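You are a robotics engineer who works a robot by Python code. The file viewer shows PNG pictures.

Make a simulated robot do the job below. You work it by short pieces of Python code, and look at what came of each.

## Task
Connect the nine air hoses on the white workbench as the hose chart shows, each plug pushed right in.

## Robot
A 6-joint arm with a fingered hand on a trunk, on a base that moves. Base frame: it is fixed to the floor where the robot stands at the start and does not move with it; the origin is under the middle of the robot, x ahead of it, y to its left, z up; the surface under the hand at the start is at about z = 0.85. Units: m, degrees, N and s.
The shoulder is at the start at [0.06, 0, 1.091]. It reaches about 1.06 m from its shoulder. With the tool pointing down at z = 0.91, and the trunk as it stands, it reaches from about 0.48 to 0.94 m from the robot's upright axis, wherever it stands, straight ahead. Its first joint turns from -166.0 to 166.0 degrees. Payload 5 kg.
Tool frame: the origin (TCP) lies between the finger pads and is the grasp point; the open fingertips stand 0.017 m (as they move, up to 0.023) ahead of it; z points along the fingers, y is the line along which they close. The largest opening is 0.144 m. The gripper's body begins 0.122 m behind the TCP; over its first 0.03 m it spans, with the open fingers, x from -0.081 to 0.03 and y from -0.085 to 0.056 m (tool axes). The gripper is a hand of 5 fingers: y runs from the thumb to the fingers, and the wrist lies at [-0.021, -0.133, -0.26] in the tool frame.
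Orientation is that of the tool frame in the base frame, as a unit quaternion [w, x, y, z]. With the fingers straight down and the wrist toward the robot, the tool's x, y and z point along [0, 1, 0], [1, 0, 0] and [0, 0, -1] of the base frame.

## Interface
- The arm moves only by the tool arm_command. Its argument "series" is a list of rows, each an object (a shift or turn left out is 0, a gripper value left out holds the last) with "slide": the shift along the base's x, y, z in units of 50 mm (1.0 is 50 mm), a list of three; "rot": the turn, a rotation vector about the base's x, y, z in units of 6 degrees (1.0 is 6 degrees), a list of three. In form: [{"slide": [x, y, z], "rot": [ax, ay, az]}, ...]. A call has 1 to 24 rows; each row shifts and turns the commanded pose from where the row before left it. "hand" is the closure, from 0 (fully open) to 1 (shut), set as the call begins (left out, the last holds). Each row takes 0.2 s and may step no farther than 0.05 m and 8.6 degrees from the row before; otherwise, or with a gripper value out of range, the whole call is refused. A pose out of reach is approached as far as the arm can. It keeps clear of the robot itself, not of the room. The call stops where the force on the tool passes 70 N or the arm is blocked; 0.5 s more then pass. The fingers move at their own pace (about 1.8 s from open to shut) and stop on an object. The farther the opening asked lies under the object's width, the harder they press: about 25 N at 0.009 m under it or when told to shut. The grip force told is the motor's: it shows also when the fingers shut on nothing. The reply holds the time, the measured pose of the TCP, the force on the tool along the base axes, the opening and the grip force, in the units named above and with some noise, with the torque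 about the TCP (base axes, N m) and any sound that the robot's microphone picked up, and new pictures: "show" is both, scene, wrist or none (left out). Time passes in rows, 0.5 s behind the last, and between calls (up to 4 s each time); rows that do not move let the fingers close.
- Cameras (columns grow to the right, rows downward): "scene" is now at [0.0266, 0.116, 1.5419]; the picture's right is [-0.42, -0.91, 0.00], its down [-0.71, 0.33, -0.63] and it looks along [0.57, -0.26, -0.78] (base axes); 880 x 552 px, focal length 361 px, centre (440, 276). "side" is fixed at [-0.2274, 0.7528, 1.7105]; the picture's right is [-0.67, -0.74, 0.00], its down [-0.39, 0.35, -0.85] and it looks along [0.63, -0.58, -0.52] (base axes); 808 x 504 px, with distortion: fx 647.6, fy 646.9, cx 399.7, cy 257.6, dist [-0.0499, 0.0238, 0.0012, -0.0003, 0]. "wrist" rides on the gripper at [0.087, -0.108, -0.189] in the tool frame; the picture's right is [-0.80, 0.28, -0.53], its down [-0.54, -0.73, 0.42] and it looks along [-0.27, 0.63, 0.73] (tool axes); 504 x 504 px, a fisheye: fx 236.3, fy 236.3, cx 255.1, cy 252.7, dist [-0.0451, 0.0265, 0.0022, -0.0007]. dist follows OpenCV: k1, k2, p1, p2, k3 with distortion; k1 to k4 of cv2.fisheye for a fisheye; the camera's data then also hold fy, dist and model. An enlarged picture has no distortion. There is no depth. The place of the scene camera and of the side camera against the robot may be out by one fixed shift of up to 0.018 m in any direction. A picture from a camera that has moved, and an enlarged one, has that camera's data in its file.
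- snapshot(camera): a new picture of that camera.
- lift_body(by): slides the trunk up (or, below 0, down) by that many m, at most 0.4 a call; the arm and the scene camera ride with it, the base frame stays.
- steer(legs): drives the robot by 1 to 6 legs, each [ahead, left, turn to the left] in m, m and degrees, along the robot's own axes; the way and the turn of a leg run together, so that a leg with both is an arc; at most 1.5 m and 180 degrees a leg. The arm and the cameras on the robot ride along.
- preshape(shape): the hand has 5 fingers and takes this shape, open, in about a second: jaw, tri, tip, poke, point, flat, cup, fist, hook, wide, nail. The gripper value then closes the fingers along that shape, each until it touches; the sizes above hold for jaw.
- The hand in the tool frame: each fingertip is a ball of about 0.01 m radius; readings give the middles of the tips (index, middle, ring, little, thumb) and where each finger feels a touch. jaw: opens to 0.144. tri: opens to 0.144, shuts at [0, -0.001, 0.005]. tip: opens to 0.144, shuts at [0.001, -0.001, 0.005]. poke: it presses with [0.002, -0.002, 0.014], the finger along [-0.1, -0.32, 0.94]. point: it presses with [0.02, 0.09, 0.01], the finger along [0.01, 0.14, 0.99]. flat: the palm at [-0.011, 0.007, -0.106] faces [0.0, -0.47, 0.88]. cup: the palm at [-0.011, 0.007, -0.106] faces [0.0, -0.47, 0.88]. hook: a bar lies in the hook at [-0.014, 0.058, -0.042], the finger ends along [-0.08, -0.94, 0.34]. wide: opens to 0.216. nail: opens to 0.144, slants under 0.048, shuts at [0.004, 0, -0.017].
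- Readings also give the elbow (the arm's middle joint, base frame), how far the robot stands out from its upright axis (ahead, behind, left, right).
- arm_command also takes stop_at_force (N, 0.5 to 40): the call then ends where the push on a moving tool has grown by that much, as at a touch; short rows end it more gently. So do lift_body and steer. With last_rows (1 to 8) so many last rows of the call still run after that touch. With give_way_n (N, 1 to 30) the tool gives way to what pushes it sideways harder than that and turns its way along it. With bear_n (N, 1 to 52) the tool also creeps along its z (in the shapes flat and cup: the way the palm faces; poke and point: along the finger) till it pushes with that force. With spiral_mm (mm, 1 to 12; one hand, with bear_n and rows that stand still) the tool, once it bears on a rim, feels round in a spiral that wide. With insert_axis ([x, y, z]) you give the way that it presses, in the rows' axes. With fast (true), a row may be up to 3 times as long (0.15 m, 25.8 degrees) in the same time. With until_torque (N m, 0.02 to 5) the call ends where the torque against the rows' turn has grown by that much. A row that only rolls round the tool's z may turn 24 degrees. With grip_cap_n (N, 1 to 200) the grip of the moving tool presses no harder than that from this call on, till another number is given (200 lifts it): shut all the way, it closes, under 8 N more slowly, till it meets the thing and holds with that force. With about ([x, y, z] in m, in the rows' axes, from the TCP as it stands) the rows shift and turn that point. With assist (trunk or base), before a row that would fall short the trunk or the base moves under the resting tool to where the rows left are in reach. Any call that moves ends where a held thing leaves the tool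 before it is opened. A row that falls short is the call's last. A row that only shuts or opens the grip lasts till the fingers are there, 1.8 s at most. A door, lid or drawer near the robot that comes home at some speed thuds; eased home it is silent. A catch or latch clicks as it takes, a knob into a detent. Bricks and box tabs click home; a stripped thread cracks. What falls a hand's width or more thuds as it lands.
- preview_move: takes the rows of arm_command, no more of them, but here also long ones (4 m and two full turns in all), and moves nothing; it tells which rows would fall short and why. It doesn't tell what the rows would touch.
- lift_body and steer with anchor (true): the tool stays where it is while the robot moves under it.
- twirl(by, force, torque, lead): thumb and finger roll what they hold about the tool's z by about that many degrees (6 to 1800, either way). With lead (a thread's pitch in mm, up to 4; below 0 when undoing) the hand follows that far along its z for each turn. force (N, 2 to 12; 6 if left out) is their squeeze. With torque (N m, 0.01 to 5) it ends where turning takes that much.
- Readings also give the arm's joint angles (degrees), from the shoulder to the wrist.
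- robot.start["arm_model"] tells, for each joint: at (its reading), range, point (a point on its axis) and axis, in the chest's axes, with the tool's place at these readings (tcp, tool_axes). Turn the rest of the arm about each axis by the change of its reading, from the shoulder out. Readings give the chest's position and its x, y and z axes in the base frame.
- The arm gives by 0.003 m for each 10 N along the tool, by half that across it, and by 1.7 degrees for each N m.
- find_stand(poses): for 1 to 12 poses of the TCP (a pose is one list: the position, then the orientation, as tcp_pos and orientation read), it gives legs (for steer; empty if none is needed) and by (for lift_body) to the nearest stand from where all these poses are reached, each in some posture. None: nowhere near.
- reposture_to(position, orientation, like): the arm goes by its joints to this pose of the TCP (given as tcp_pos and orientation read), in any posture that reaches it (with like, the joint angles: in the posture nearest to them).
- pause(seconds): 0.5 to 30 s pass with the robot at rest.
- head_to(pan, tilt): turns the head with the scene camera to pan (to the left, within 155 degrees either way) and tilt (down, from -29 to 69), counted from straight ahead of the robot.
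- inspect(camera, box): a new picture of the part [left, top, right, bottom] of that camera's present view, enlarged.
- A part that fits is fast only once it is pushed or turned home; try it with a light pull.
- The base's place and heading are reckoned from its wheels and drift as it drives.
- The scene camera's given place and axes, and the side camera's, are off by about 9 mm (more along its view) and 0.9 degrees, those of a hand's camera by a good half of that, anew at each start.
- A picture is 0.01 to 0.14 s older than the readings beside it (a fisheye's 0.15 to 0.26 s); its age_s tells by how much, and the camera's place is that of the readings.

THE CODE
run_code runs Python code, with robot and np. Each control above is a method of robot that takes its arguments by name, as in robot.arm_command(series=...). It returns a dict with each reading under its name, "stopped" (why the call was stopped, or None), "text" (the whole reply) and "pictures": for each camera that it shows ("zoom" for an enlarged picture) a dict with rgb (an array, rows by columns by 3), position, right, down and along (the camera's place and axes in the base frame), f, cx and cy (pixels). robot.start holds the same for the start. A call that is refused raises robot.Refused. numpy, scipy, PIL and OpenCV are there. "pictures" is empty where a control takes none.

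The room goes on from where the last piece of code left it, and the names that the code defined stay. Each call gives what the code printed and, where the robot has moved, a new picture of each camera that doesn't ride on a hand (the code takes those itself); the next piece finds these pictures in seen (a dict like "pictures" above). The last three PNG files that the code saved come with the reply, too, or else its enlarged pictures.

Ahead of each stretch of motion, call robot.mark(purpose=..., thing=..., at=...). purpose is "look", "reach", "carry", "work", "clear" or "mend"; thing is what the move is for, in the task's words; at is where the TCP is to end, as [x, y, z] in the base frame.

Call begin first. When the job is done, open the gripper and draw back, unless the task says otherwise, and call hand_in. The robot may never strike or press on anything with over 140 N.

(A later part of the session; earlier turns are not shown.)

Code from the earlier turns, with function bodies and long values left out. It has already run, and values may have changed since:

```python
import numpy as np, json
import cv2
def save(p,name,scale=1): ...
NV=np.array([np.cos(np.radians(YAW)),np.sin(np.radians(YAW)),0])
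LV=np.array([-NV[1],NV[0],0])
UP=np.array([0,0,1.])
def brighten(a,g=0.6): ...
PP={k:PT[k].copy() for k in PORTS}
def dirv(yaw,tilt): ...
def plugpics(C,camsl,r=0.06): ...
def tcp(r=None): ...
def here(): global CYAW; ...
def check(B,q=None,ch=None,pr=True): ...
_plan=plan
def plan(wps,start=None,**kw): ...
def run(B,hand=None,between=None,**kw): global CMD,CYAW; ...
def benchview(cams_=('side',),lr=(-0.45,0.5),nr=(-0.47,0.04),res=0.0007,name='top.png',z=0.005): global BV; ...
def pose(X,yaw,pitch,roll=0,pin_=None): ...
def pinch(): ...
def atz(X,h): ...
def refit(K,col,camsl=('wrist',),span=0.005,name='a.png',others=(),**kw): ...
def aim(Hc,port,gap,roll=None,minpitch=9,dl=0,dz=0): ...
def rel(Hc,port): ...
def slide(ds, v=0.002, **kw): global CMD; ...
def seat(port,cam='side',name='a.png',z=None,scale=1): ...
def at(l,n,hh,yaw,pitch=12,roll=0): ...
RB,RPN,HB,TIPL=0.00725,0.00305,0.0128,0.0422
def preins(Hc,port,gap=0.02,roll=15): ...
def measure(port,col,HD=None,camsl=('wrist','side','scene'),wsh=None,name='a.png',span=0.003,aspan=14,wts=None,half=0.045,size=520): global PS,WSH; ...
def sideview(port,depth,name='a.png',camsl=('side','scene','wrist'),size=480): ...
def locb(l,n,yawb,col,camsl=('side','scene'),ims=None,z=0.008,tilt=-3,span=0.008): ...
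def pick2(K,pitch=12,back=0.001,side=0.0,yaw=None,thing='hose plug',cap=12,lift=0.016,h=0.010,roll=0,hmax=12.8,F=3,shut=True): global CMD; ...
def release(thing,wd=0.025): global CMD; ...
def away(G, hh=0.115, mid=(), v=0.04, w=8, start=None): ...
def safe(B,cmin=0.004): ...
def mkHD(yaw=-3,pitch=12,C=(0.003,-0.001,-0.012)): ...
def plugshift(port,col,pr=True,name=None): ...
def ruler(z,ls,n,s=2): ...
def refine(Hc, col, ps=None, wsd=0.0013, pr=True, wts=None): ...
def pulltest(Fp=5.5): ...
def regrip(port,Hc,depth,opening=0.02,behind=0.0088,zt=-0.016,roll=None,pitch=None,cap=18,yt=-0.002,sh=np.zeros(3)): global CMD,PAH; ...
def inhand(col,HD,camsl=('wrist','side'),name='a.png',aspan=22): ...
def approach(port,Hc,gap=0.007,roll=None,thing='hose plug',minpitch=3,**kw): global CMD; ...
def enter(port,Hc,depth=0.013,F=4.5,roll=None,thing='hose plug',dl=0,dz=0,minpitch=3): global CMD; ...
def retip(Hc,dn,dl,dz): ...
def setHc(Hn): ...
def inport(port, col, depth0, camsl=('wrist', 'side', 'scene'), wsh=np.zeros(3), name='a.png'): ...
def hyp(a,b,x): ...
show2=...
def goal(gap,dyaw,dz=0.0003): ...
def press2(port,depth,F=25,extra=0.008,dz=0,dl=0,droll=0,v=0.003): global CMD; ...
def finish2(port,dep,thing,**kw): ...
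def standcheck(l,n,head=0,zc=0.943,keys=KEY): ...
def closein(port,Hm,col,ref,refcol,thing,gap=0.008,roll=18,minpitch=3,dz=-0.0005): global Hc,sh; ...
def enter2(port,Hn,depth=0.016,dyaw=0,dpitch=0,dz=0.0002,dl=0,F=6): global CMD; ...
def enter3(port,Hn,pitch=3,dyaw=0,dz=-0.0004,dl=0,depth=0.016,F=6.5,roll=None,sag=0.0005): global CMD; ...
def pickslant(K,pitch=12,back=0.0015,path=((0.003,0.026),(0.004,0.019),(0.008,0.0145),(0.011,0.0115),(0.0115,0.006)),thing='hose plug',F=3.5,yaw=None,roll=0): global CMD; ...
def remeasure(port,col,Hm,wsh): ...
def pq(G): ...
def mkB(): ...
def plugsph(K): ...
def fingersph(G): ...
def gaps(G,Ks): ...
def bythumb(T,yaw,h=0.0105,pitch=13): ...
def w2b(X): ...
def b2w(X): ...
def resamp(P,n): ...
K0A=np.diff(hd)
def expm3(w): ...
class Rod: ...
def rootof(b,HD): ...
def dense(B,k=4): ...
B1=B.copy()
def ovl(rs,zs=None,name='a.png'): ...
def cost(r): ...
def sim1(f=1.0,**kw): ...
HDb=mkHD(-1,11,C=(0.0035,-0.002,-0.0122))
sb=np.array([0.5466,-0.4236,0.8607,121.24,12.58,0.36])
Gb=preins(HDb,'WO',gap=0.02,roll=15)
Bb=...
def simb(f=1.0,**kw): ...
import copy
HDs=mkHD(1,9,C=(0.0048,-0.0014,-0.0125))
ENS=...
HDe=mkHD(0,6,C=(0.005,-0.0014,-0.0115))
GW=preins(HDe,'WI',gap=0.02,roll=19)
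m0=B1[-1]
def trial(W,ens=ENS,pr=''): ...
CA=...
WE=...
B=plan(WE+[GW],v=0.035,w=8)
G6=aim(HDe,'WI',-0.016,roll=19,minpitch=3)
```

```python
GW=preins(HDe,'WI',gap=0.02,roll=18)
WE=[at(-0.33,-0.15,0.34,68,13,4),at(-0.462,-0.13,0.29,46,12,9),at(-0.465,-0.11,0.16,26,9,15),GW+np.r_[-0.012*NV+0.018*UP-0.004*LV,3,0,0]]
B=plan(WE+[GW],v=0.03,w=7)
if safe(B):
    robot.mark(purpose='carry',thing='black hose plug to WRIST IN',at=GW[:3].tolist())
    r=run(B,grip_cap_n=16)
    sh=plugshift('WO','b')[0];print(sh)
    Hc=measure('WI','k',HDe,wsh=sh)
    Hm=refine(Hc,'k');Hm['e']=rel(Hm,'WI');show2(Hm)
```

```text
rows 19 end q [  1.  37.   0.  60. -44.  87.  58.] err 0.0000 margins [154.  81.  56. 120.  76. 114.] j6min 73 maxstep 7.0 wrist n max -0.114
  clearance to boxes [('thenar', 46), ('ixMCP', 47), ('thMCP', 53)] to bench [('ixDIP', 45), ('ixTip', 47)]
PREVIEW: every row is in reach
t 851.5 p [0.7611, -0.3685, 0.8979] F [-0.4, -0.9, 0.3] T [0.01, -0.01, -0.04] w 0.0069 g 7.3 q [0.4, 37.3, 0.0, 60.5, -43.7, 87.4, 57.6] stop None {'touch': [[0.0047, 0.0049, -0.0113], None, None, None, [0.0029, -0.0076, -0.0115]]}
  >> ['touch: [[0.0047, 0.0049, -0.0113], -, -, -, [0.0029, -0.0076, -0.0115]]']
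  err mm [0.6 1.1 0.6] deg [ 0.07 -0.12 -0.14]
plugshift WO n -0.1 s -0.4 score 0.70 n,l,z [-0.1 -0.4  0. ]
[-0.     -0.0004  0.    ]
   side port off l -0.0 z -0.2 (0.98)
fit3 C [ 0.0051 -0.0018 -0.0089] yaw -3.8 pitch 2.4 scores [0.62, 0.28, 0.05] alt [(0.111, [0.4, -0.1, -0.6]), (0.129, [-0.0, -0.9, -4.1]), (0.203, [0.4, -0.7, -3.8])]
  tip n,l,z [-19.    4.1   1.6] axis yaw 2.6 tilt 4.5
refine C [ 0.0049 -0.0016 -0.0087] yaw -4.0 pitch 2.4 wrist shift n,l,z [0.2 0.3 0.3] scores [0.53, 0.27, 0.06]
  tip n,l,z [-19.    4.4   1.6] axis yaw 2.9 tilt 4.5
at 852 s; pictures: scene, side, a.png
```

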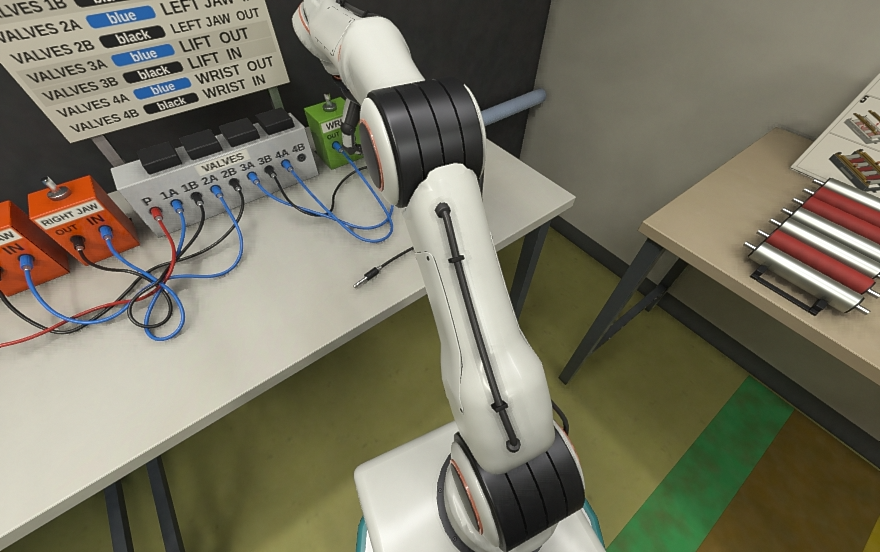

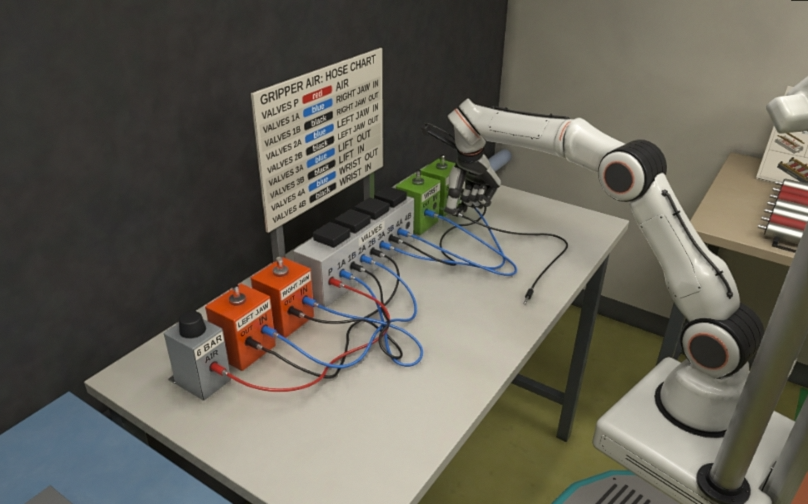

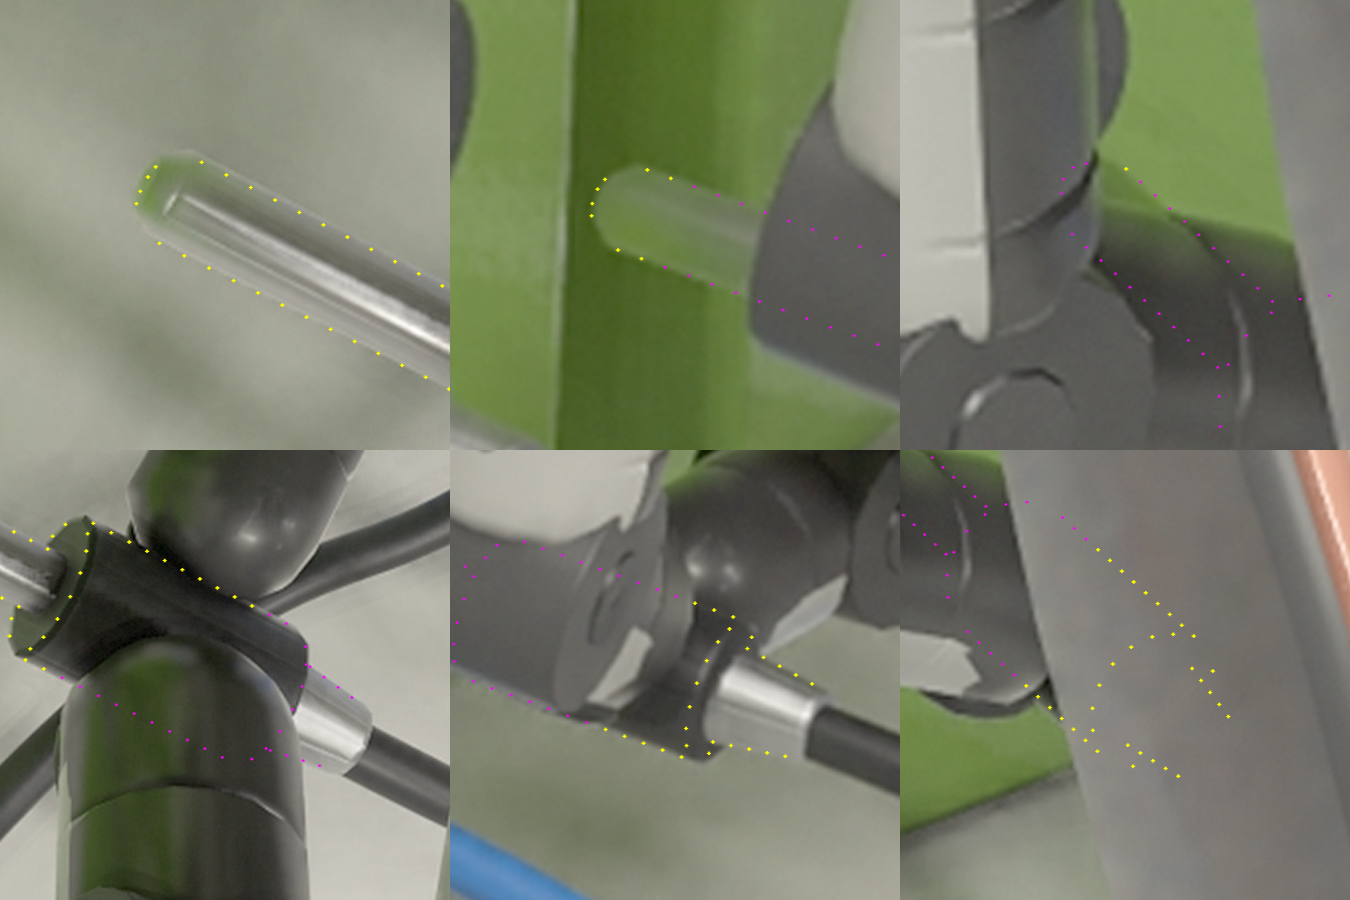

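```python
Hn=closein('WI',Hm,'k','WO','b','black hose plug',gap=0.007,roll=18,minpitch=2,dz=-0.0002)
print(here())
```

```text
rows 3 end q [ -0.  45.   0.  48. -50. 100.  53.] err 0.0000 margins [164.  73.  46. 114.  64. 114.] j6min 87 maxstep 5.0 wrist n max -0.080
  clearance to boxes [('thenar', 29), ('ixMCP', 33), ('thMCP', 35)] to bench [('ixDIP', 46), ('ixTip', 47)]
PREVIEW: every row is in reach
t 853.0 p [0.7712, -0.3673, 0.8987] F [0.5, -0.1, -0.4] T [0.01, -0.04, -0.01] w 0.007 g 7.0 q [-0.1, 44.6, 0.0, 48.0, -49.3, 100.0, 53.1] stop None {'touch': [[0.0025, 0.0051, -0.0113], None, None, None, [0.0024, -0.0082, -0.0123]]}
  >> ['touch: [[0.0025, 0.0051, -0.0113], -, -, -, [0.0024, -0.0082, -0.0123]]']
  err mm [-1.3  0.3 -0.4] deg [-0.12  0.04  0.14]
plugshift WO n -0.3 s -0.3 score 0.69 n,l,z [-0.2 -0.3  0.1]
   side port off l -0.1 z -0.2 (0.97)
fit3 C [ 0.0049 -0.0021 -0.01  ] yaw -1.5 pitch 3.3 scores [0.55, 0.23, 0.05] alt []
  tip n,l,z [-8.5 -1.3 -0.6] axis yaw -2.5 tilt -0.7
refine C [ 0.0046 -0.0017 -0.0094] yaw -1.6 pitch 3.1 wrist shift n,l,z [ 0.6 -0.6  0.3] scores [0.48, 0.24, 0.06]
  tip n,l,z [-8.2 -2.1 -0.9] axis yaw -2.6 tilt -0.6
[ 0.7712 -0.3673  0.8987  9.1583  2.0431 18.0886]
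at 853 s; pictures: scene, side, a.png
```

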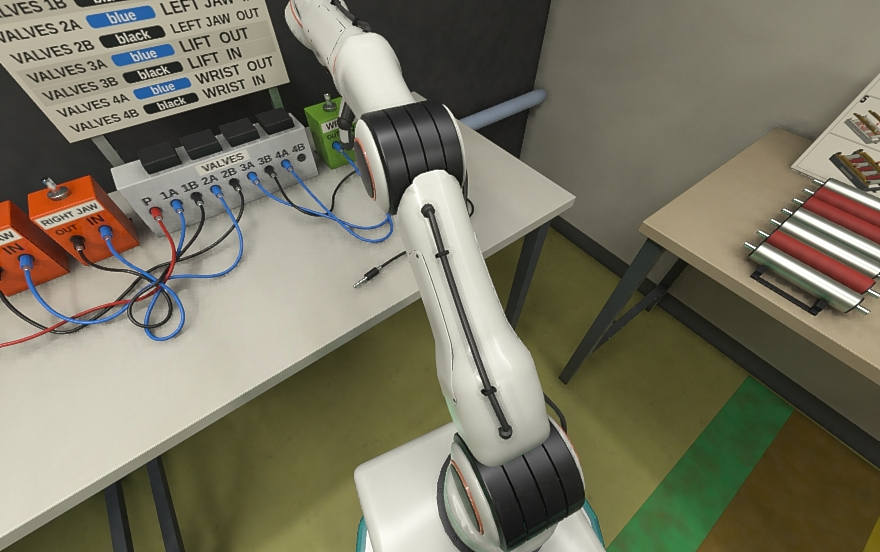

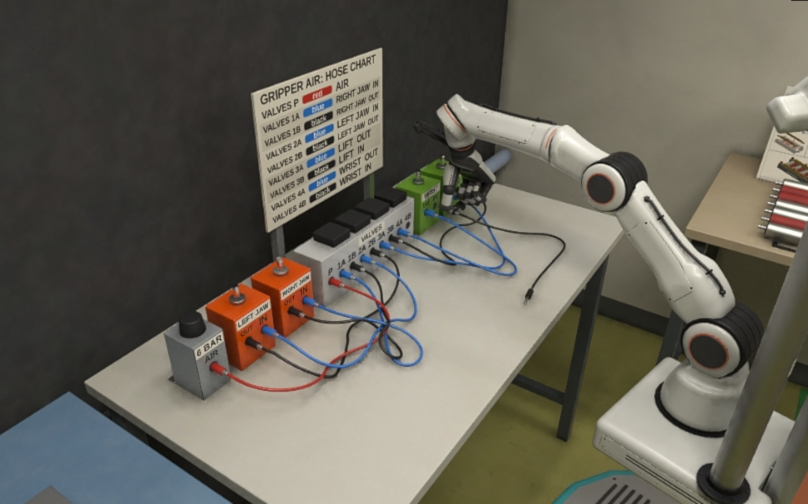

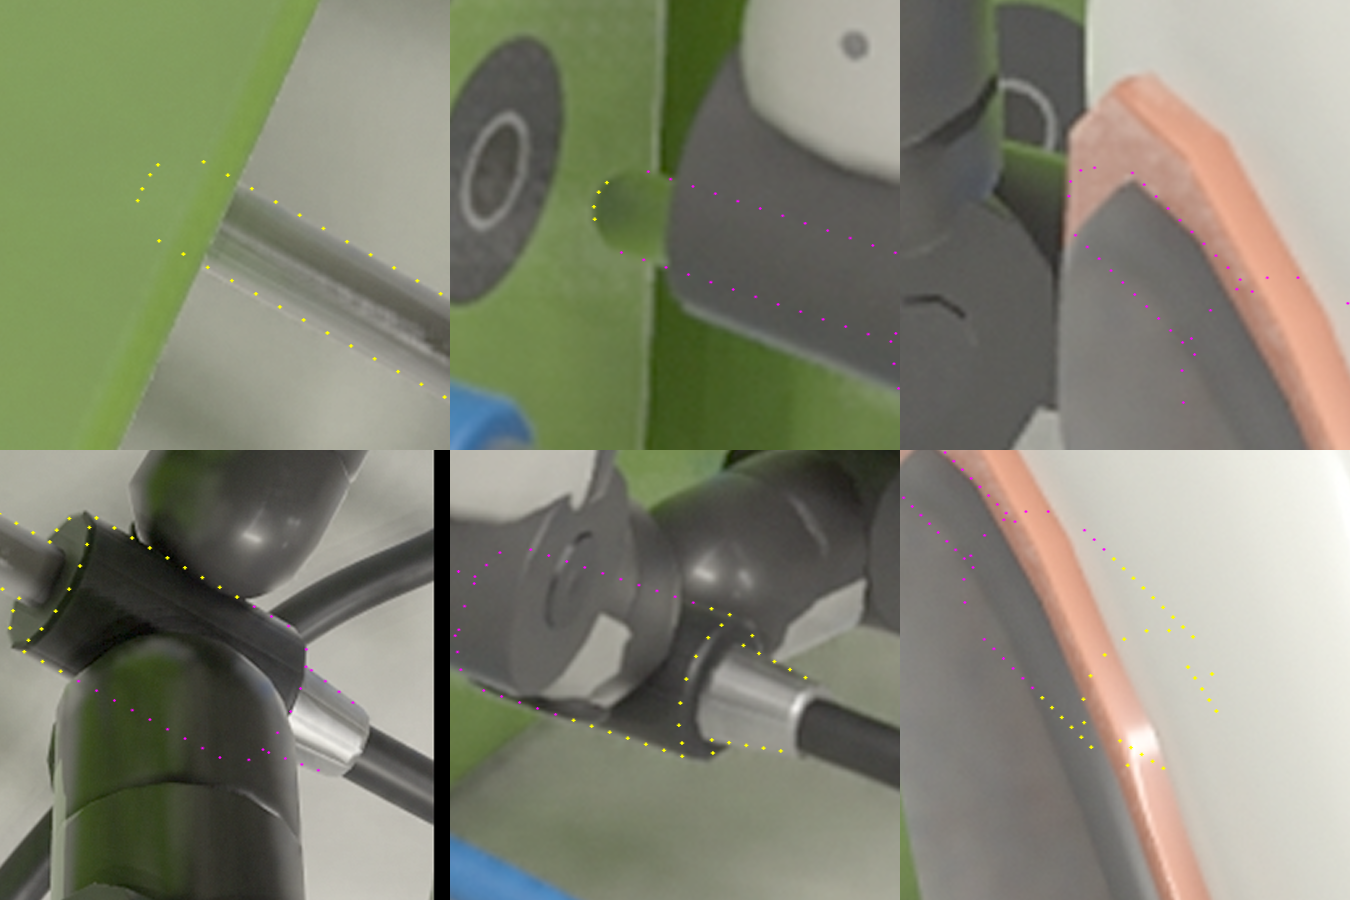

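```python
e=enter3('WI',Hn,pitch=2.2,dyaw=1.8,dz=0.0002,dl=-0.0003,sag=0.0006,depth=0.0165)
```

```text
clearance to boxes [('ixMCP', 10), ('thenar', 11), ('thMCP', 12)] to bench [('ixDIP', 46), ('ixTip', 48)]
t 855.5 p [0.7952, -0.3636, 0.8999] F [-3.8, -1.7, 1.2] T [-0.04, -0.08, -0.02] w 0.0074 g 16.4 q [-0.3, 51.9, 0.0, 35.3, -52.1, 106.4, 47.0] stop None {'touch': [[0.0013, 0.0058, -0.0085], None, None, None, [0.001, -0.008, -0.0103]]}
  >> ['touch: [[0.0013, 0.0058, -0.0085], -, -, -, [0.001, -0.008, -0.0103]]']
  err mm [ 0.1 -2.2  0.1] deg [-0.07 -0.24 -0.12]
  depth, centre l,z [16.1 -2.1  0.7] F n,l,z [-4.1 -0.8  1.2]
at 856 s; pictures: scene, side, a.png
```

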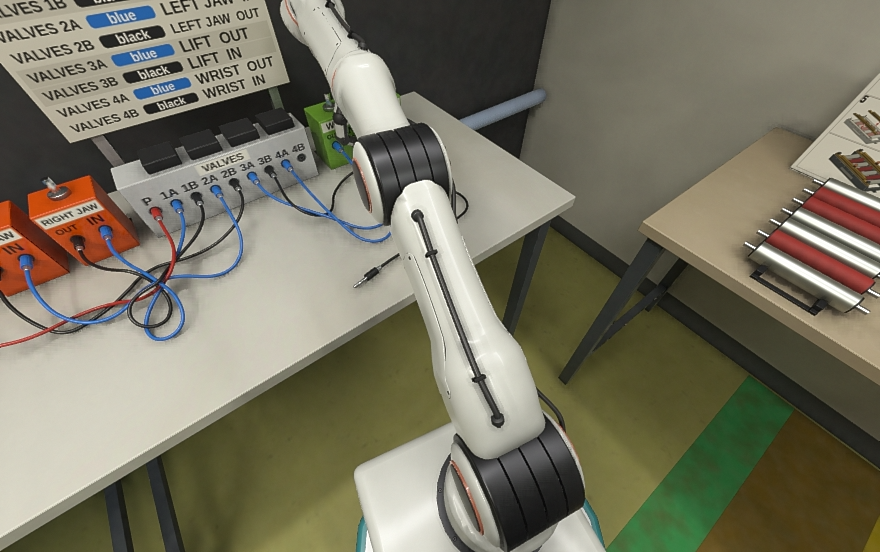

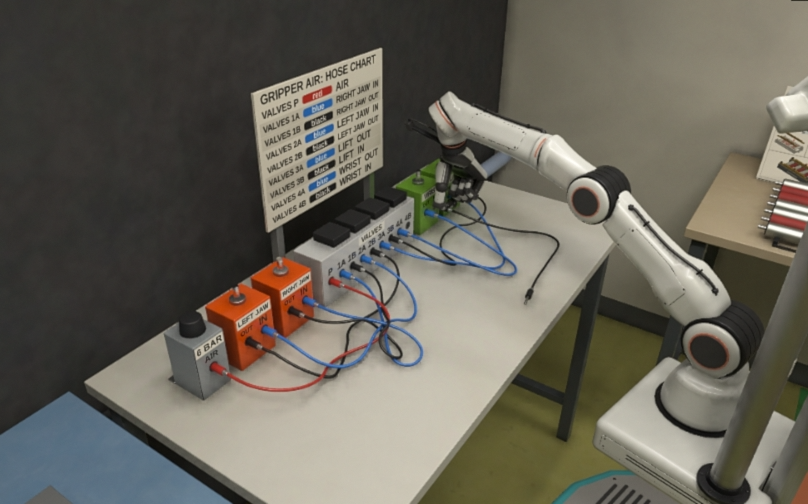

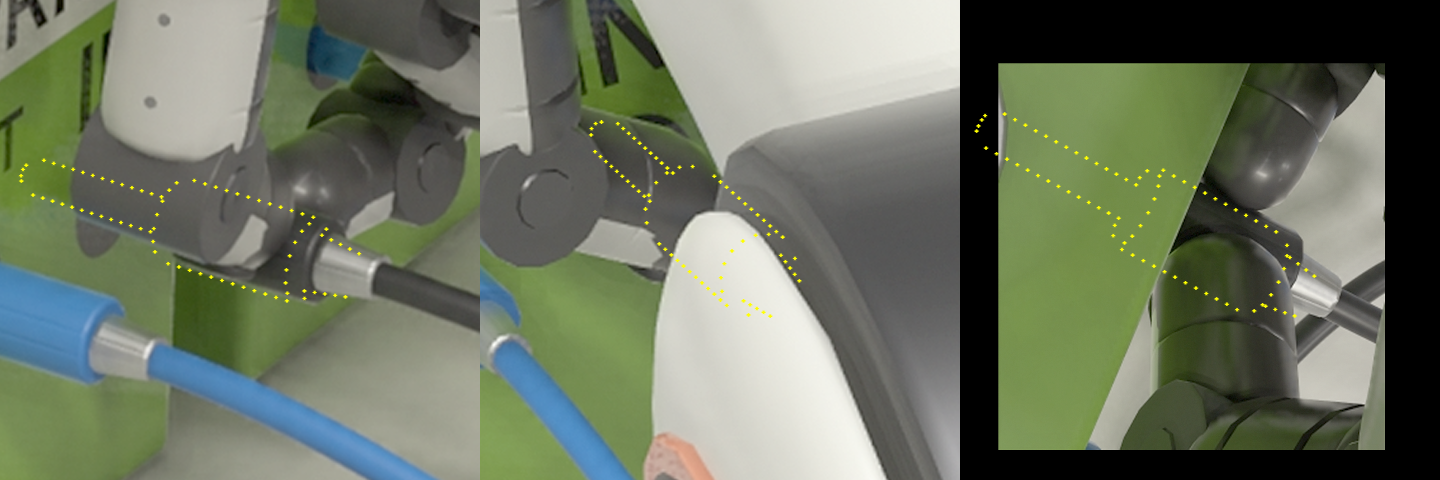

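```python
r=slide([(0,0.0024,0.0),(0.0015,0,0)],v=0.002,stop_at_force=6)
p,R=tcp();e=(np.array([NV,LV,UP])@(p+R@Hn['C']+Hn.get('dl',0)-PP['WI'])*1000+[TIPL*1000,0,0]);print(e.round(1))
sideview('WI',0.015,name='a.png',camsl=('side','wrist'))
```

```text
t 856.7 p [0.7964, -0.3619, 0.9012] F [-3.8, -1.4, -0.8] T [0.01, -0.03, 0.01] w 0.0076 g 12.8 q [-0.5, 52.3, 0.0, 34.5, -52.3, 106.9, 46.8] stop None {'touch': [[0.0008, 0.0059, -0.0104], None, None, None, [0.0012, -0.0084, -0.0104]]}
  >> ['touch: [[0.0008, 0.0059, -0.0104], -, -, -, [0.0012, -0.0084, -0.0104]]']
  err mm [ 0.3 -1.   1.3] deg [-0.02 -0.12  0.01]
  moved n,l,z [1.6 1.4 1.3] F n,l,z [-4.  -0.5 -0.8]
[17.7 -0.7  2. ]
at 857 s; pictures: scene, side, a.png
```

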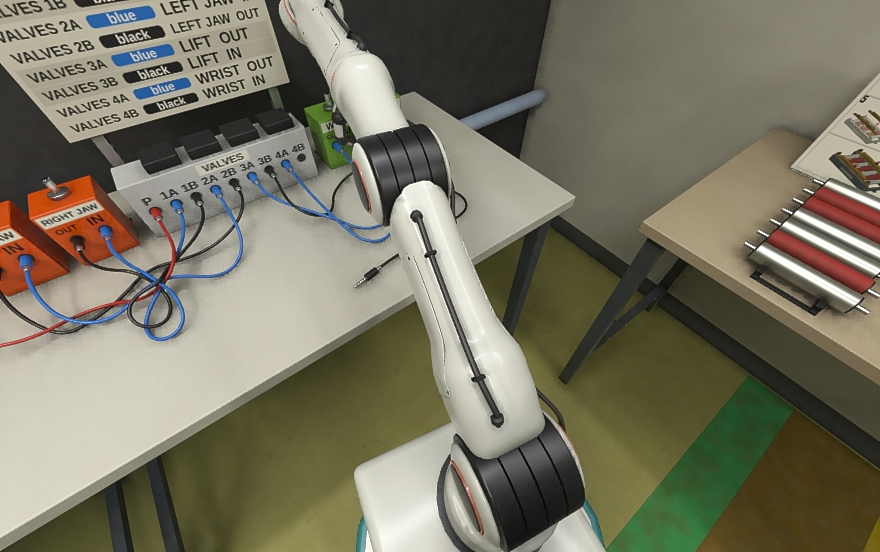

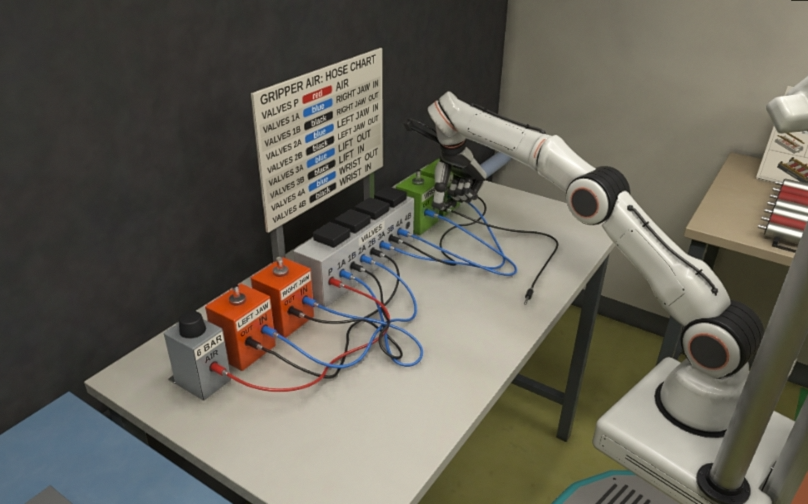

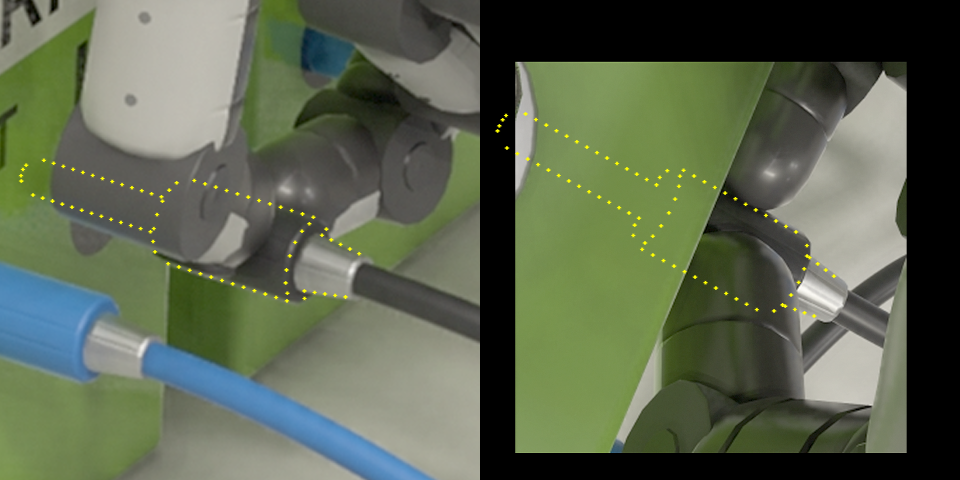

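```python
r=regrip('WI',Hn,0.0145,behind=0.0096,zt=-0.016,cap=15,pitch=10,roll=18)
dep,Cp,dp=inport('WI','k',0.0145,camsl=('wrist','side'),wsh=sh,name='b.png')
sideview('WI',dep,name='a.png',camsl=('side','wrist'))
```

```text
t 859.1 p [0.7742, -0.3635, 0.8923] F [0.3, -0.1, 0.2] T [-0.05, 0.0, -0.01] w 0.0201 g 0.1 q [0.2, 36.3, 0.0, 63.5, -41.5, 81.3, 64.3] stop None {}
  err mm [-0.5  1.8 -0.5] deg [ 0.06  0.29 -0.06]
t 860.9 p [0.7741, -0.3638, 0.8928] F [-0.1, -0.5, 0.3] T [-0.01, 0.0, 0.02] w 0.0024 g 15.4 q [0.3, 36.3, 0.0, 63.4, -41.5, 81.4, 64.2] stop None {'touch': [[0.0064, 0.0028, -0.0172], None, None, None, [0.0045, -0.0048, -0.0181]]}
  tips [0.0055, 0.0099, -0.0167] [0.0032, -0.0129, -0.0176] ['touch: [[0.0064, 0.0028, -0.0172], -, -, -, [0.0045, -0.0048, -0.0181]]']
  port axis in tool [ 0.0044 -0.0005 -0.0164]
inport depth 14.6 yaw 0.3 tilt 1.1 centre off l,z [-0.1 -0.6] [np.float64(0.59), np.float64(0.59), np.float64(0.59), np.float64(0.59)]
at 861 s; pictures: scene, side, b.png, a.png
```

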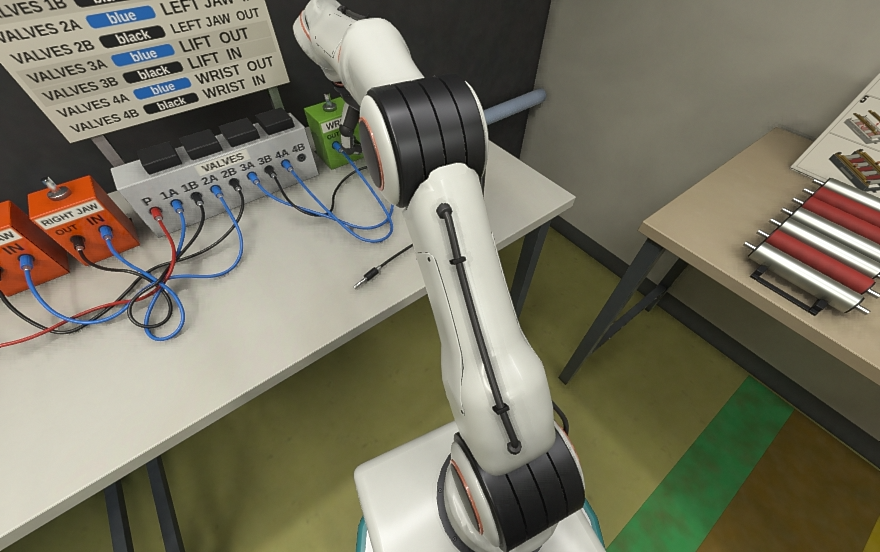

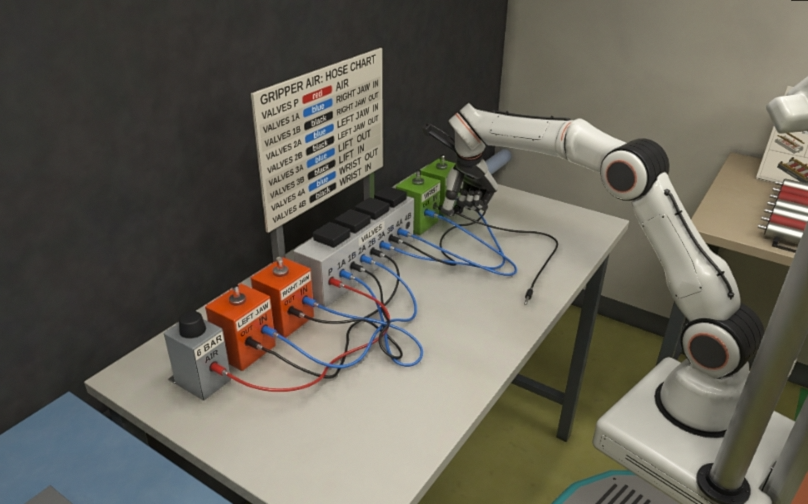

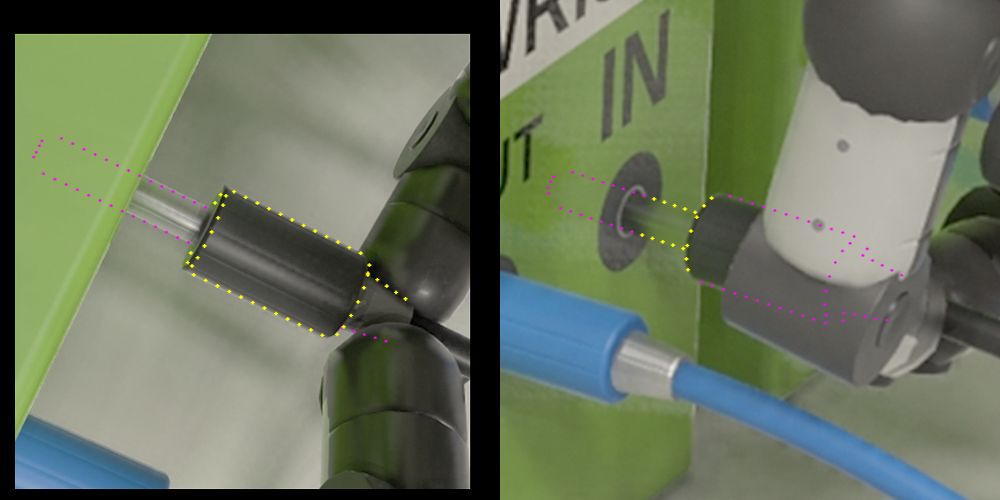

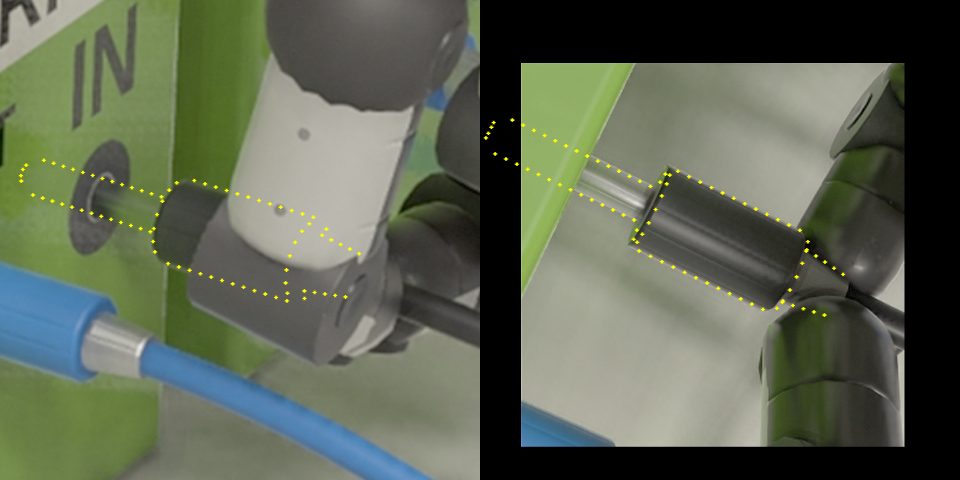

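```python
pulltest.__defaults__=(3.8,)
sn=finish2('WI',0.0136,'black hose plug',dz=0.0008,dl=0.0)
```

```text
t 863.0 p [0.7932, -0.36, 0.8925] F [-17.6, -3.6, -1.0] T [0.09, -0.26, -0.18] w 0.0024 g 15.2 q [-0.1, 40.7, 0.0, 56.4, -42.4, 84.8, 62.8] stop None {'touch': [[0.0061, 0.0041, -0.0156], None, None, None, [0.0014, -0.0053, -0.0179]], 'heard': 'snap'}
  >> ['touch: [[0.0061, 0.0041, -0.0156], -, -, -, [0.0014, -0.0053, -0.0179]]', 'heard: snap']
  err mm [-4.  -1.8 -1.1] deg [-0.31  0.2   0.12]
  moved n,l,z [19.4 -0.8 -0.3] F n,l,z [-18.    0.6  -1. ]
snap True
t 864.0 p [0.7889, -0.3604, 0.8911] F [6.1, -1.1, -1.1] T [0.0, 0.15, 0.01] w 0.0023 g 15.0 q [0.0, 39.3, 0.0, 58.5, -42.2, 83.8, 63.0] stop None {'touch': [[0.0054, 0.0035, -0.0169], None, None, None, [0.0038, -0.005, -0.0178]]}
  >> ['touch: [[0.0054, 0.0035, -0.0169], -, -, -, [0.0038, -0.005, -0.0178]]']
  err mm [ 5.2  1.9 -1.4] deg [ 0.44 -0.06 -0.15]
  moved n,l,z [-4.3  0.6 -1.4] F n,l,z [ 5.7 -2.5 -1.1]
pull 5.7
at 864 s; pictures: scene, side, a.png
```

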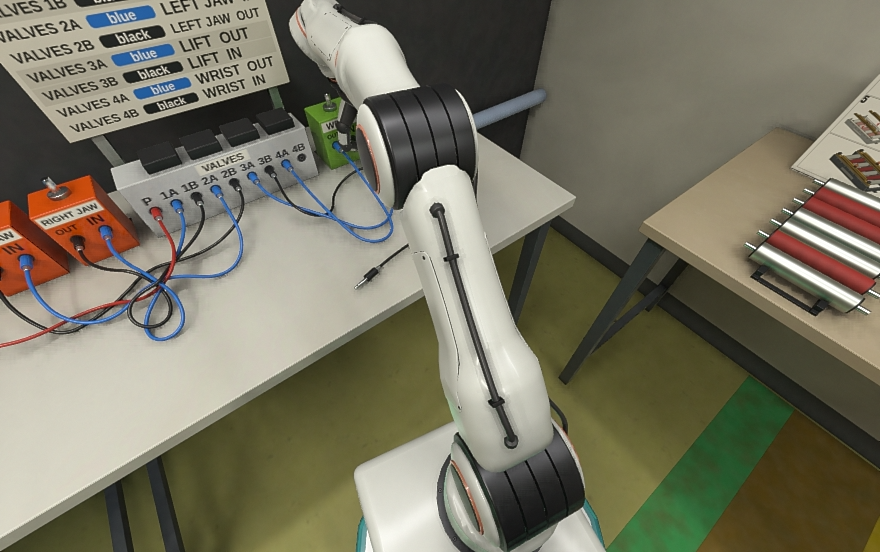

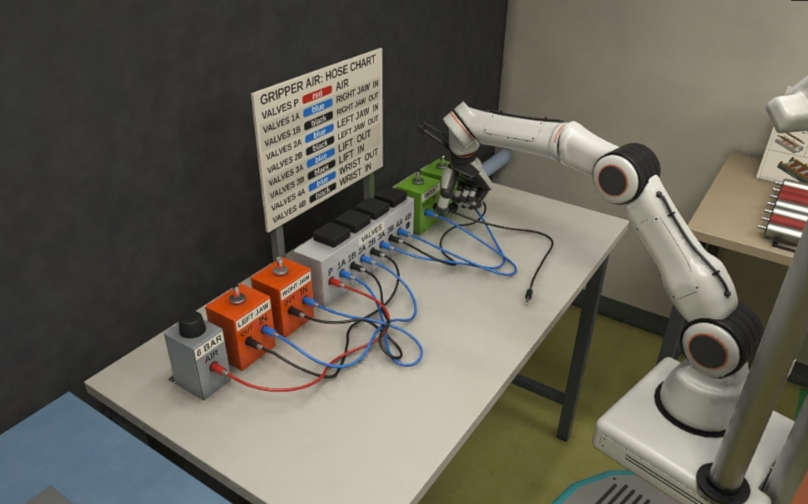

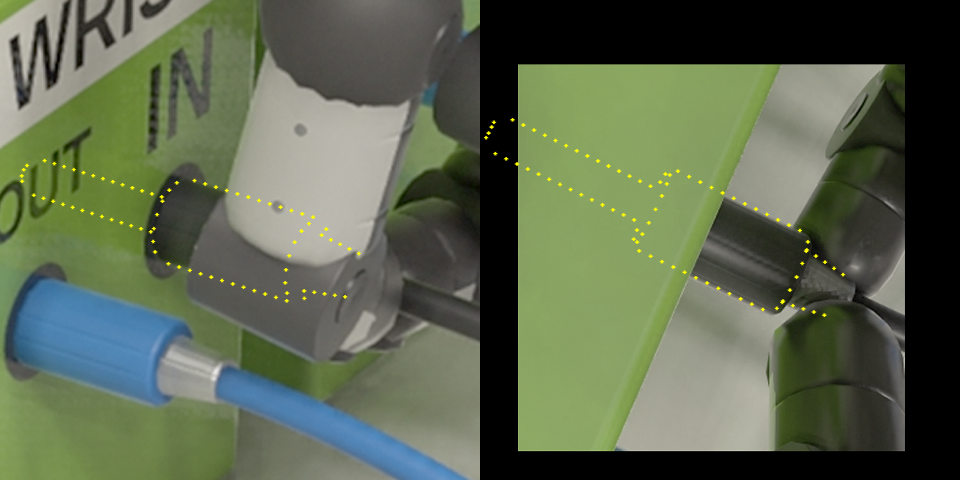

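```python
o=benchview(('side','scene'),(-0.62,-0.10),(-0.46,-0.10),0.0007,name=None)
save(np.hstack(o),'a.png')
ims=[]
K1=locb(-0.268,-0.345,98,'k',camsl=('side','scene'),ims=ims,z=0.0072,tilt=-1,span=0.014)
save(np.hstack(ims),'b.png',1.5)
```

```text
loc [ 0.4463 -0.2803  0.8576] yaw 119.5 tilt -0.2 score 0.57 bench [-0.2712 -0.3506  0.0065]
at 864 s; pictures: a.png, b.png
```

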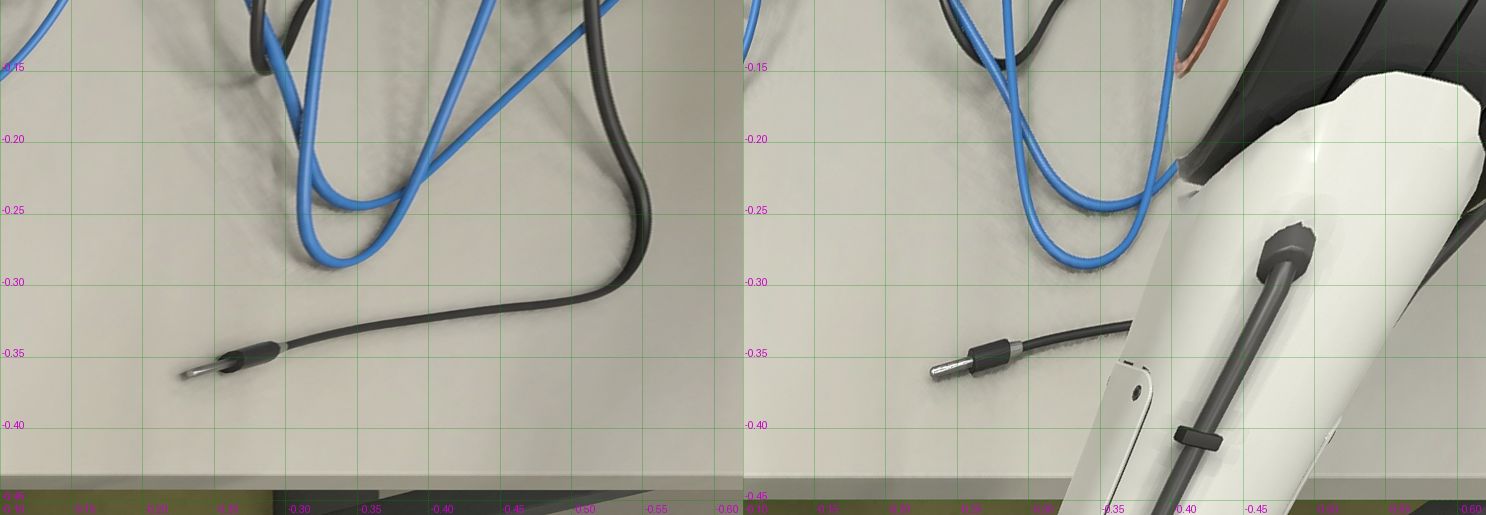

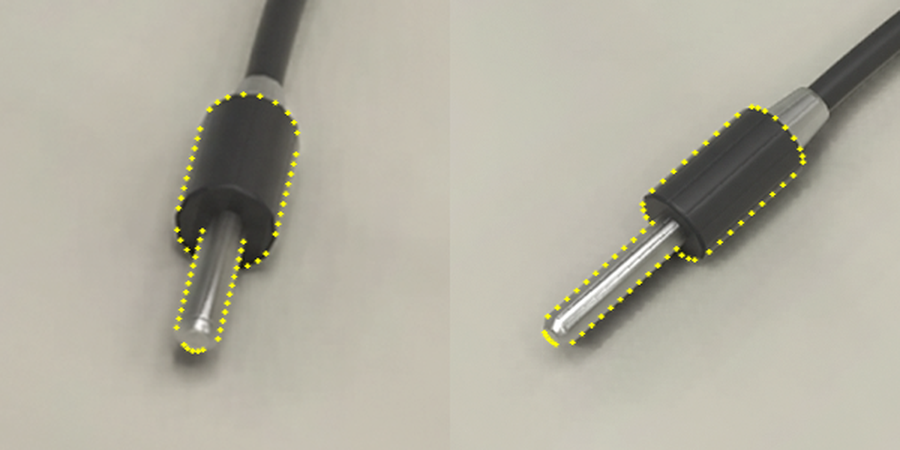

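```python
C,yw,tl=K1
G=pose(atz(C,0.042),yw,14,0)
mids=[at(-0.405,-0.16,0.135,45,12,11),at(-0.32,-0.28,0.11,92,13,4)]
B=away(G,hh=0.115,mid=mids,v=0.04,w=8)
if safe(B):
    release('black hose plug in WRIST IN',0.025)
    robot.mark(purpose='reach',thing='black hose plug for 4B',at=G[:3].tolist())
    B=away(G,hh=0.115,mid=mids,v=0.04,w=8)
    r=run(B)
    seat('WI',name='b.png',scale=0.6)
    K2=refit(K1,'k',camsl=('wrist',),span=0.003,yspan=2,tsd=1)
```

```text
rows 16 end q [ 15. -12.   0. 133.  32.  58. -83.] err 0.0000 margins [149.  70.  14. 121.  79.  89.] j6min 48 maxstep 13.0 wrist n max -0.102
  clearance to boxes [('thenar', 22), ('thTip', 25), ('thIP', 25)] to bench [('thIP', 32), ('thTip', 32)]
PREVIEW: every row is in reach
t 866.8 p [0.7891, -0.3602, 0.8908] F [0.4, 0.9, 1.0] T [-0.05, 0.01, 0.02] w 0.0264 g 0.1 q [-0.1, 39.5, 0.0, 58.2, -42.3, 83.9, 62.9] stop None {}
  tips [0.0031, 0.0237, -0.0152] [0.0028, -0.024, -0.0177] []
t 871.2 p [0.4453, -0.2804, 0.8789] F [-0.4, 0.3, 0.7] T [-0.06, -0.01, 0.01] w 0.0256 g 0.0 q [15.0, -12.2, 0.0, 132.1, 31.0, 58.4, -82.5] stop None {}
  err mm [-1.6 -1.1  2.7] deg [-0.13  0.34  0.27]
refit [ 0.4472 -0.2817  0.8576] 119.4 -0.3 score 0.44 moved mm [ 0.9 -1.4  0. ] bench [-0.2728 -0.35    0.0065]
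at 871 s; pictures: scene, side, b.png, a.png
```

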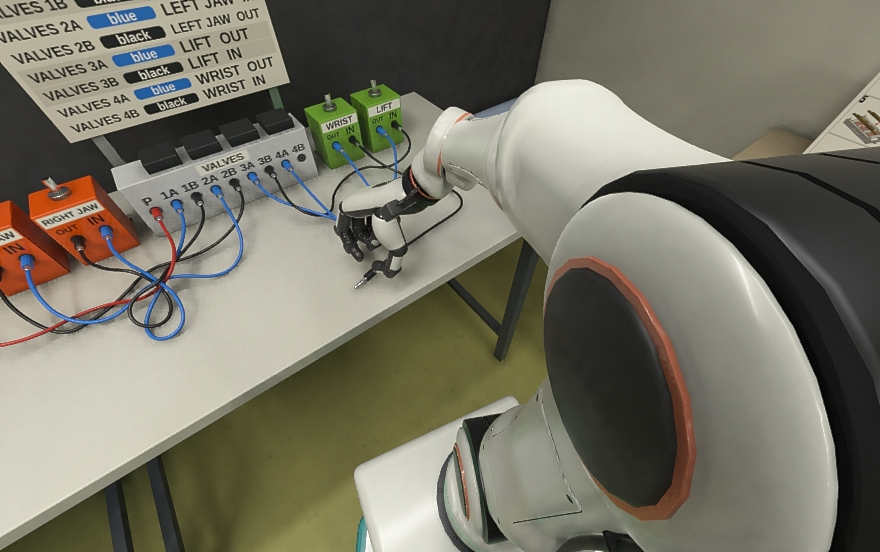

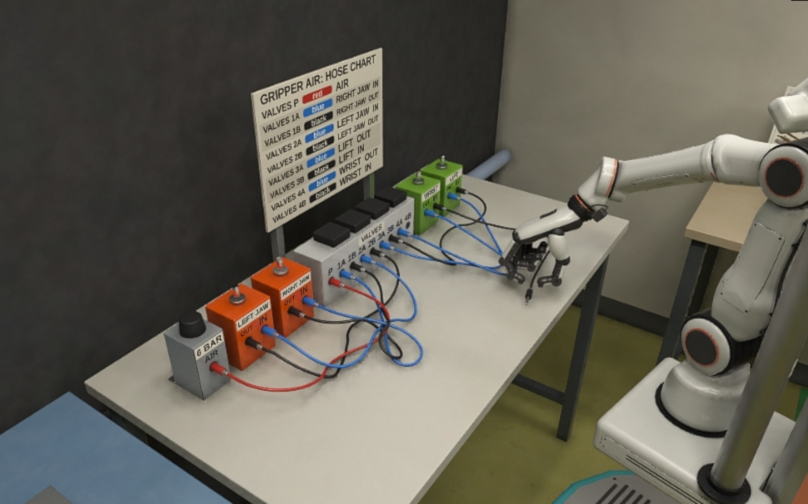

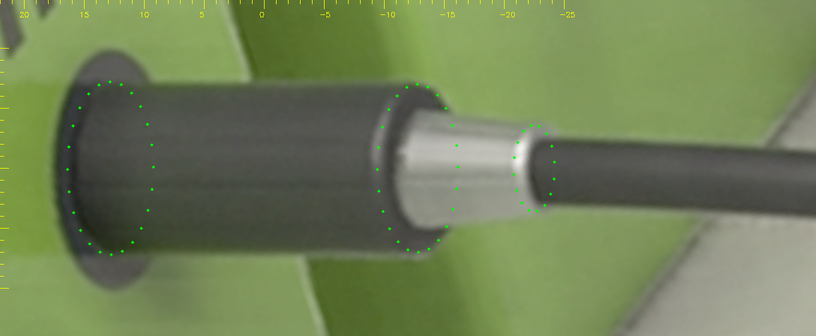

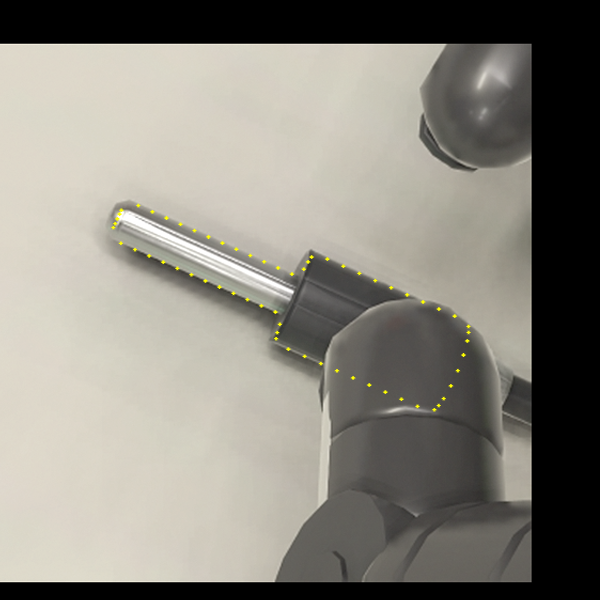

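```python
Gp=pose(atz(K2[0],0.006),K2[1],14,0);CMD=None
if safe(plan([Gp],v=0.01)):
    ok=pick2(K2,pitch=14,back=0.001,side=0.0,thing='black hose plug for 4B',shut=False)
    print(ok,round((pinch()-K2[0])@dirv(K2[1],0)*1000,1))
    ps=plugpics(pinch()+0.005*dirv(K2[1],0),('side','scene'),0.05)
    save(np.hstack([cv2.resize(brighten(q['rgb'],0.75),(int(q['rgb'].shape[1]*400/q['rgb'].shape[0]),400)) for q in ps]),'b.png')
```

```text
rows 5 end q [ 15.  -9.   0. 135.  37.  53. -88.] err 0.0000 margins [149.  72.  12. 127. 105.  84.] j6min 53 maxstep 2.0 wrist n max -0.454
  clearance to boxes [('ixPIP', 276), ('lit', 277), ('ring', 279)] to bench [('thIP', -4), ('thTip', -4)]
PREVIEW: every row is in reach
t 873.9 p [0.4498, -0.2811, 0.8435] F [0.4, -0.5, 1.6] T [-0.03, 0.03, -0.01] w 0.0253 g 0.1 q [14.8, -8.9, 0.0, 134.4, 36.4, 53.5, -86.9] stop stopped in row 10: the force on the tool changed by as much as was asked; the commanded pose now lies on the row's line, as far along as the tool got {'touch': [None, None, None, None, [-0.0019, -0.0151, -0.0069]]}
  >> ['touch: [-, -, -, -, [-0.0019, -0.0151, -0.0069]]']
  tip heights [8.1, 10.3] pinch off [1.5 0.5]
True -1.3
at 874 s; pictures: scene, side, a.png, b.png
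```

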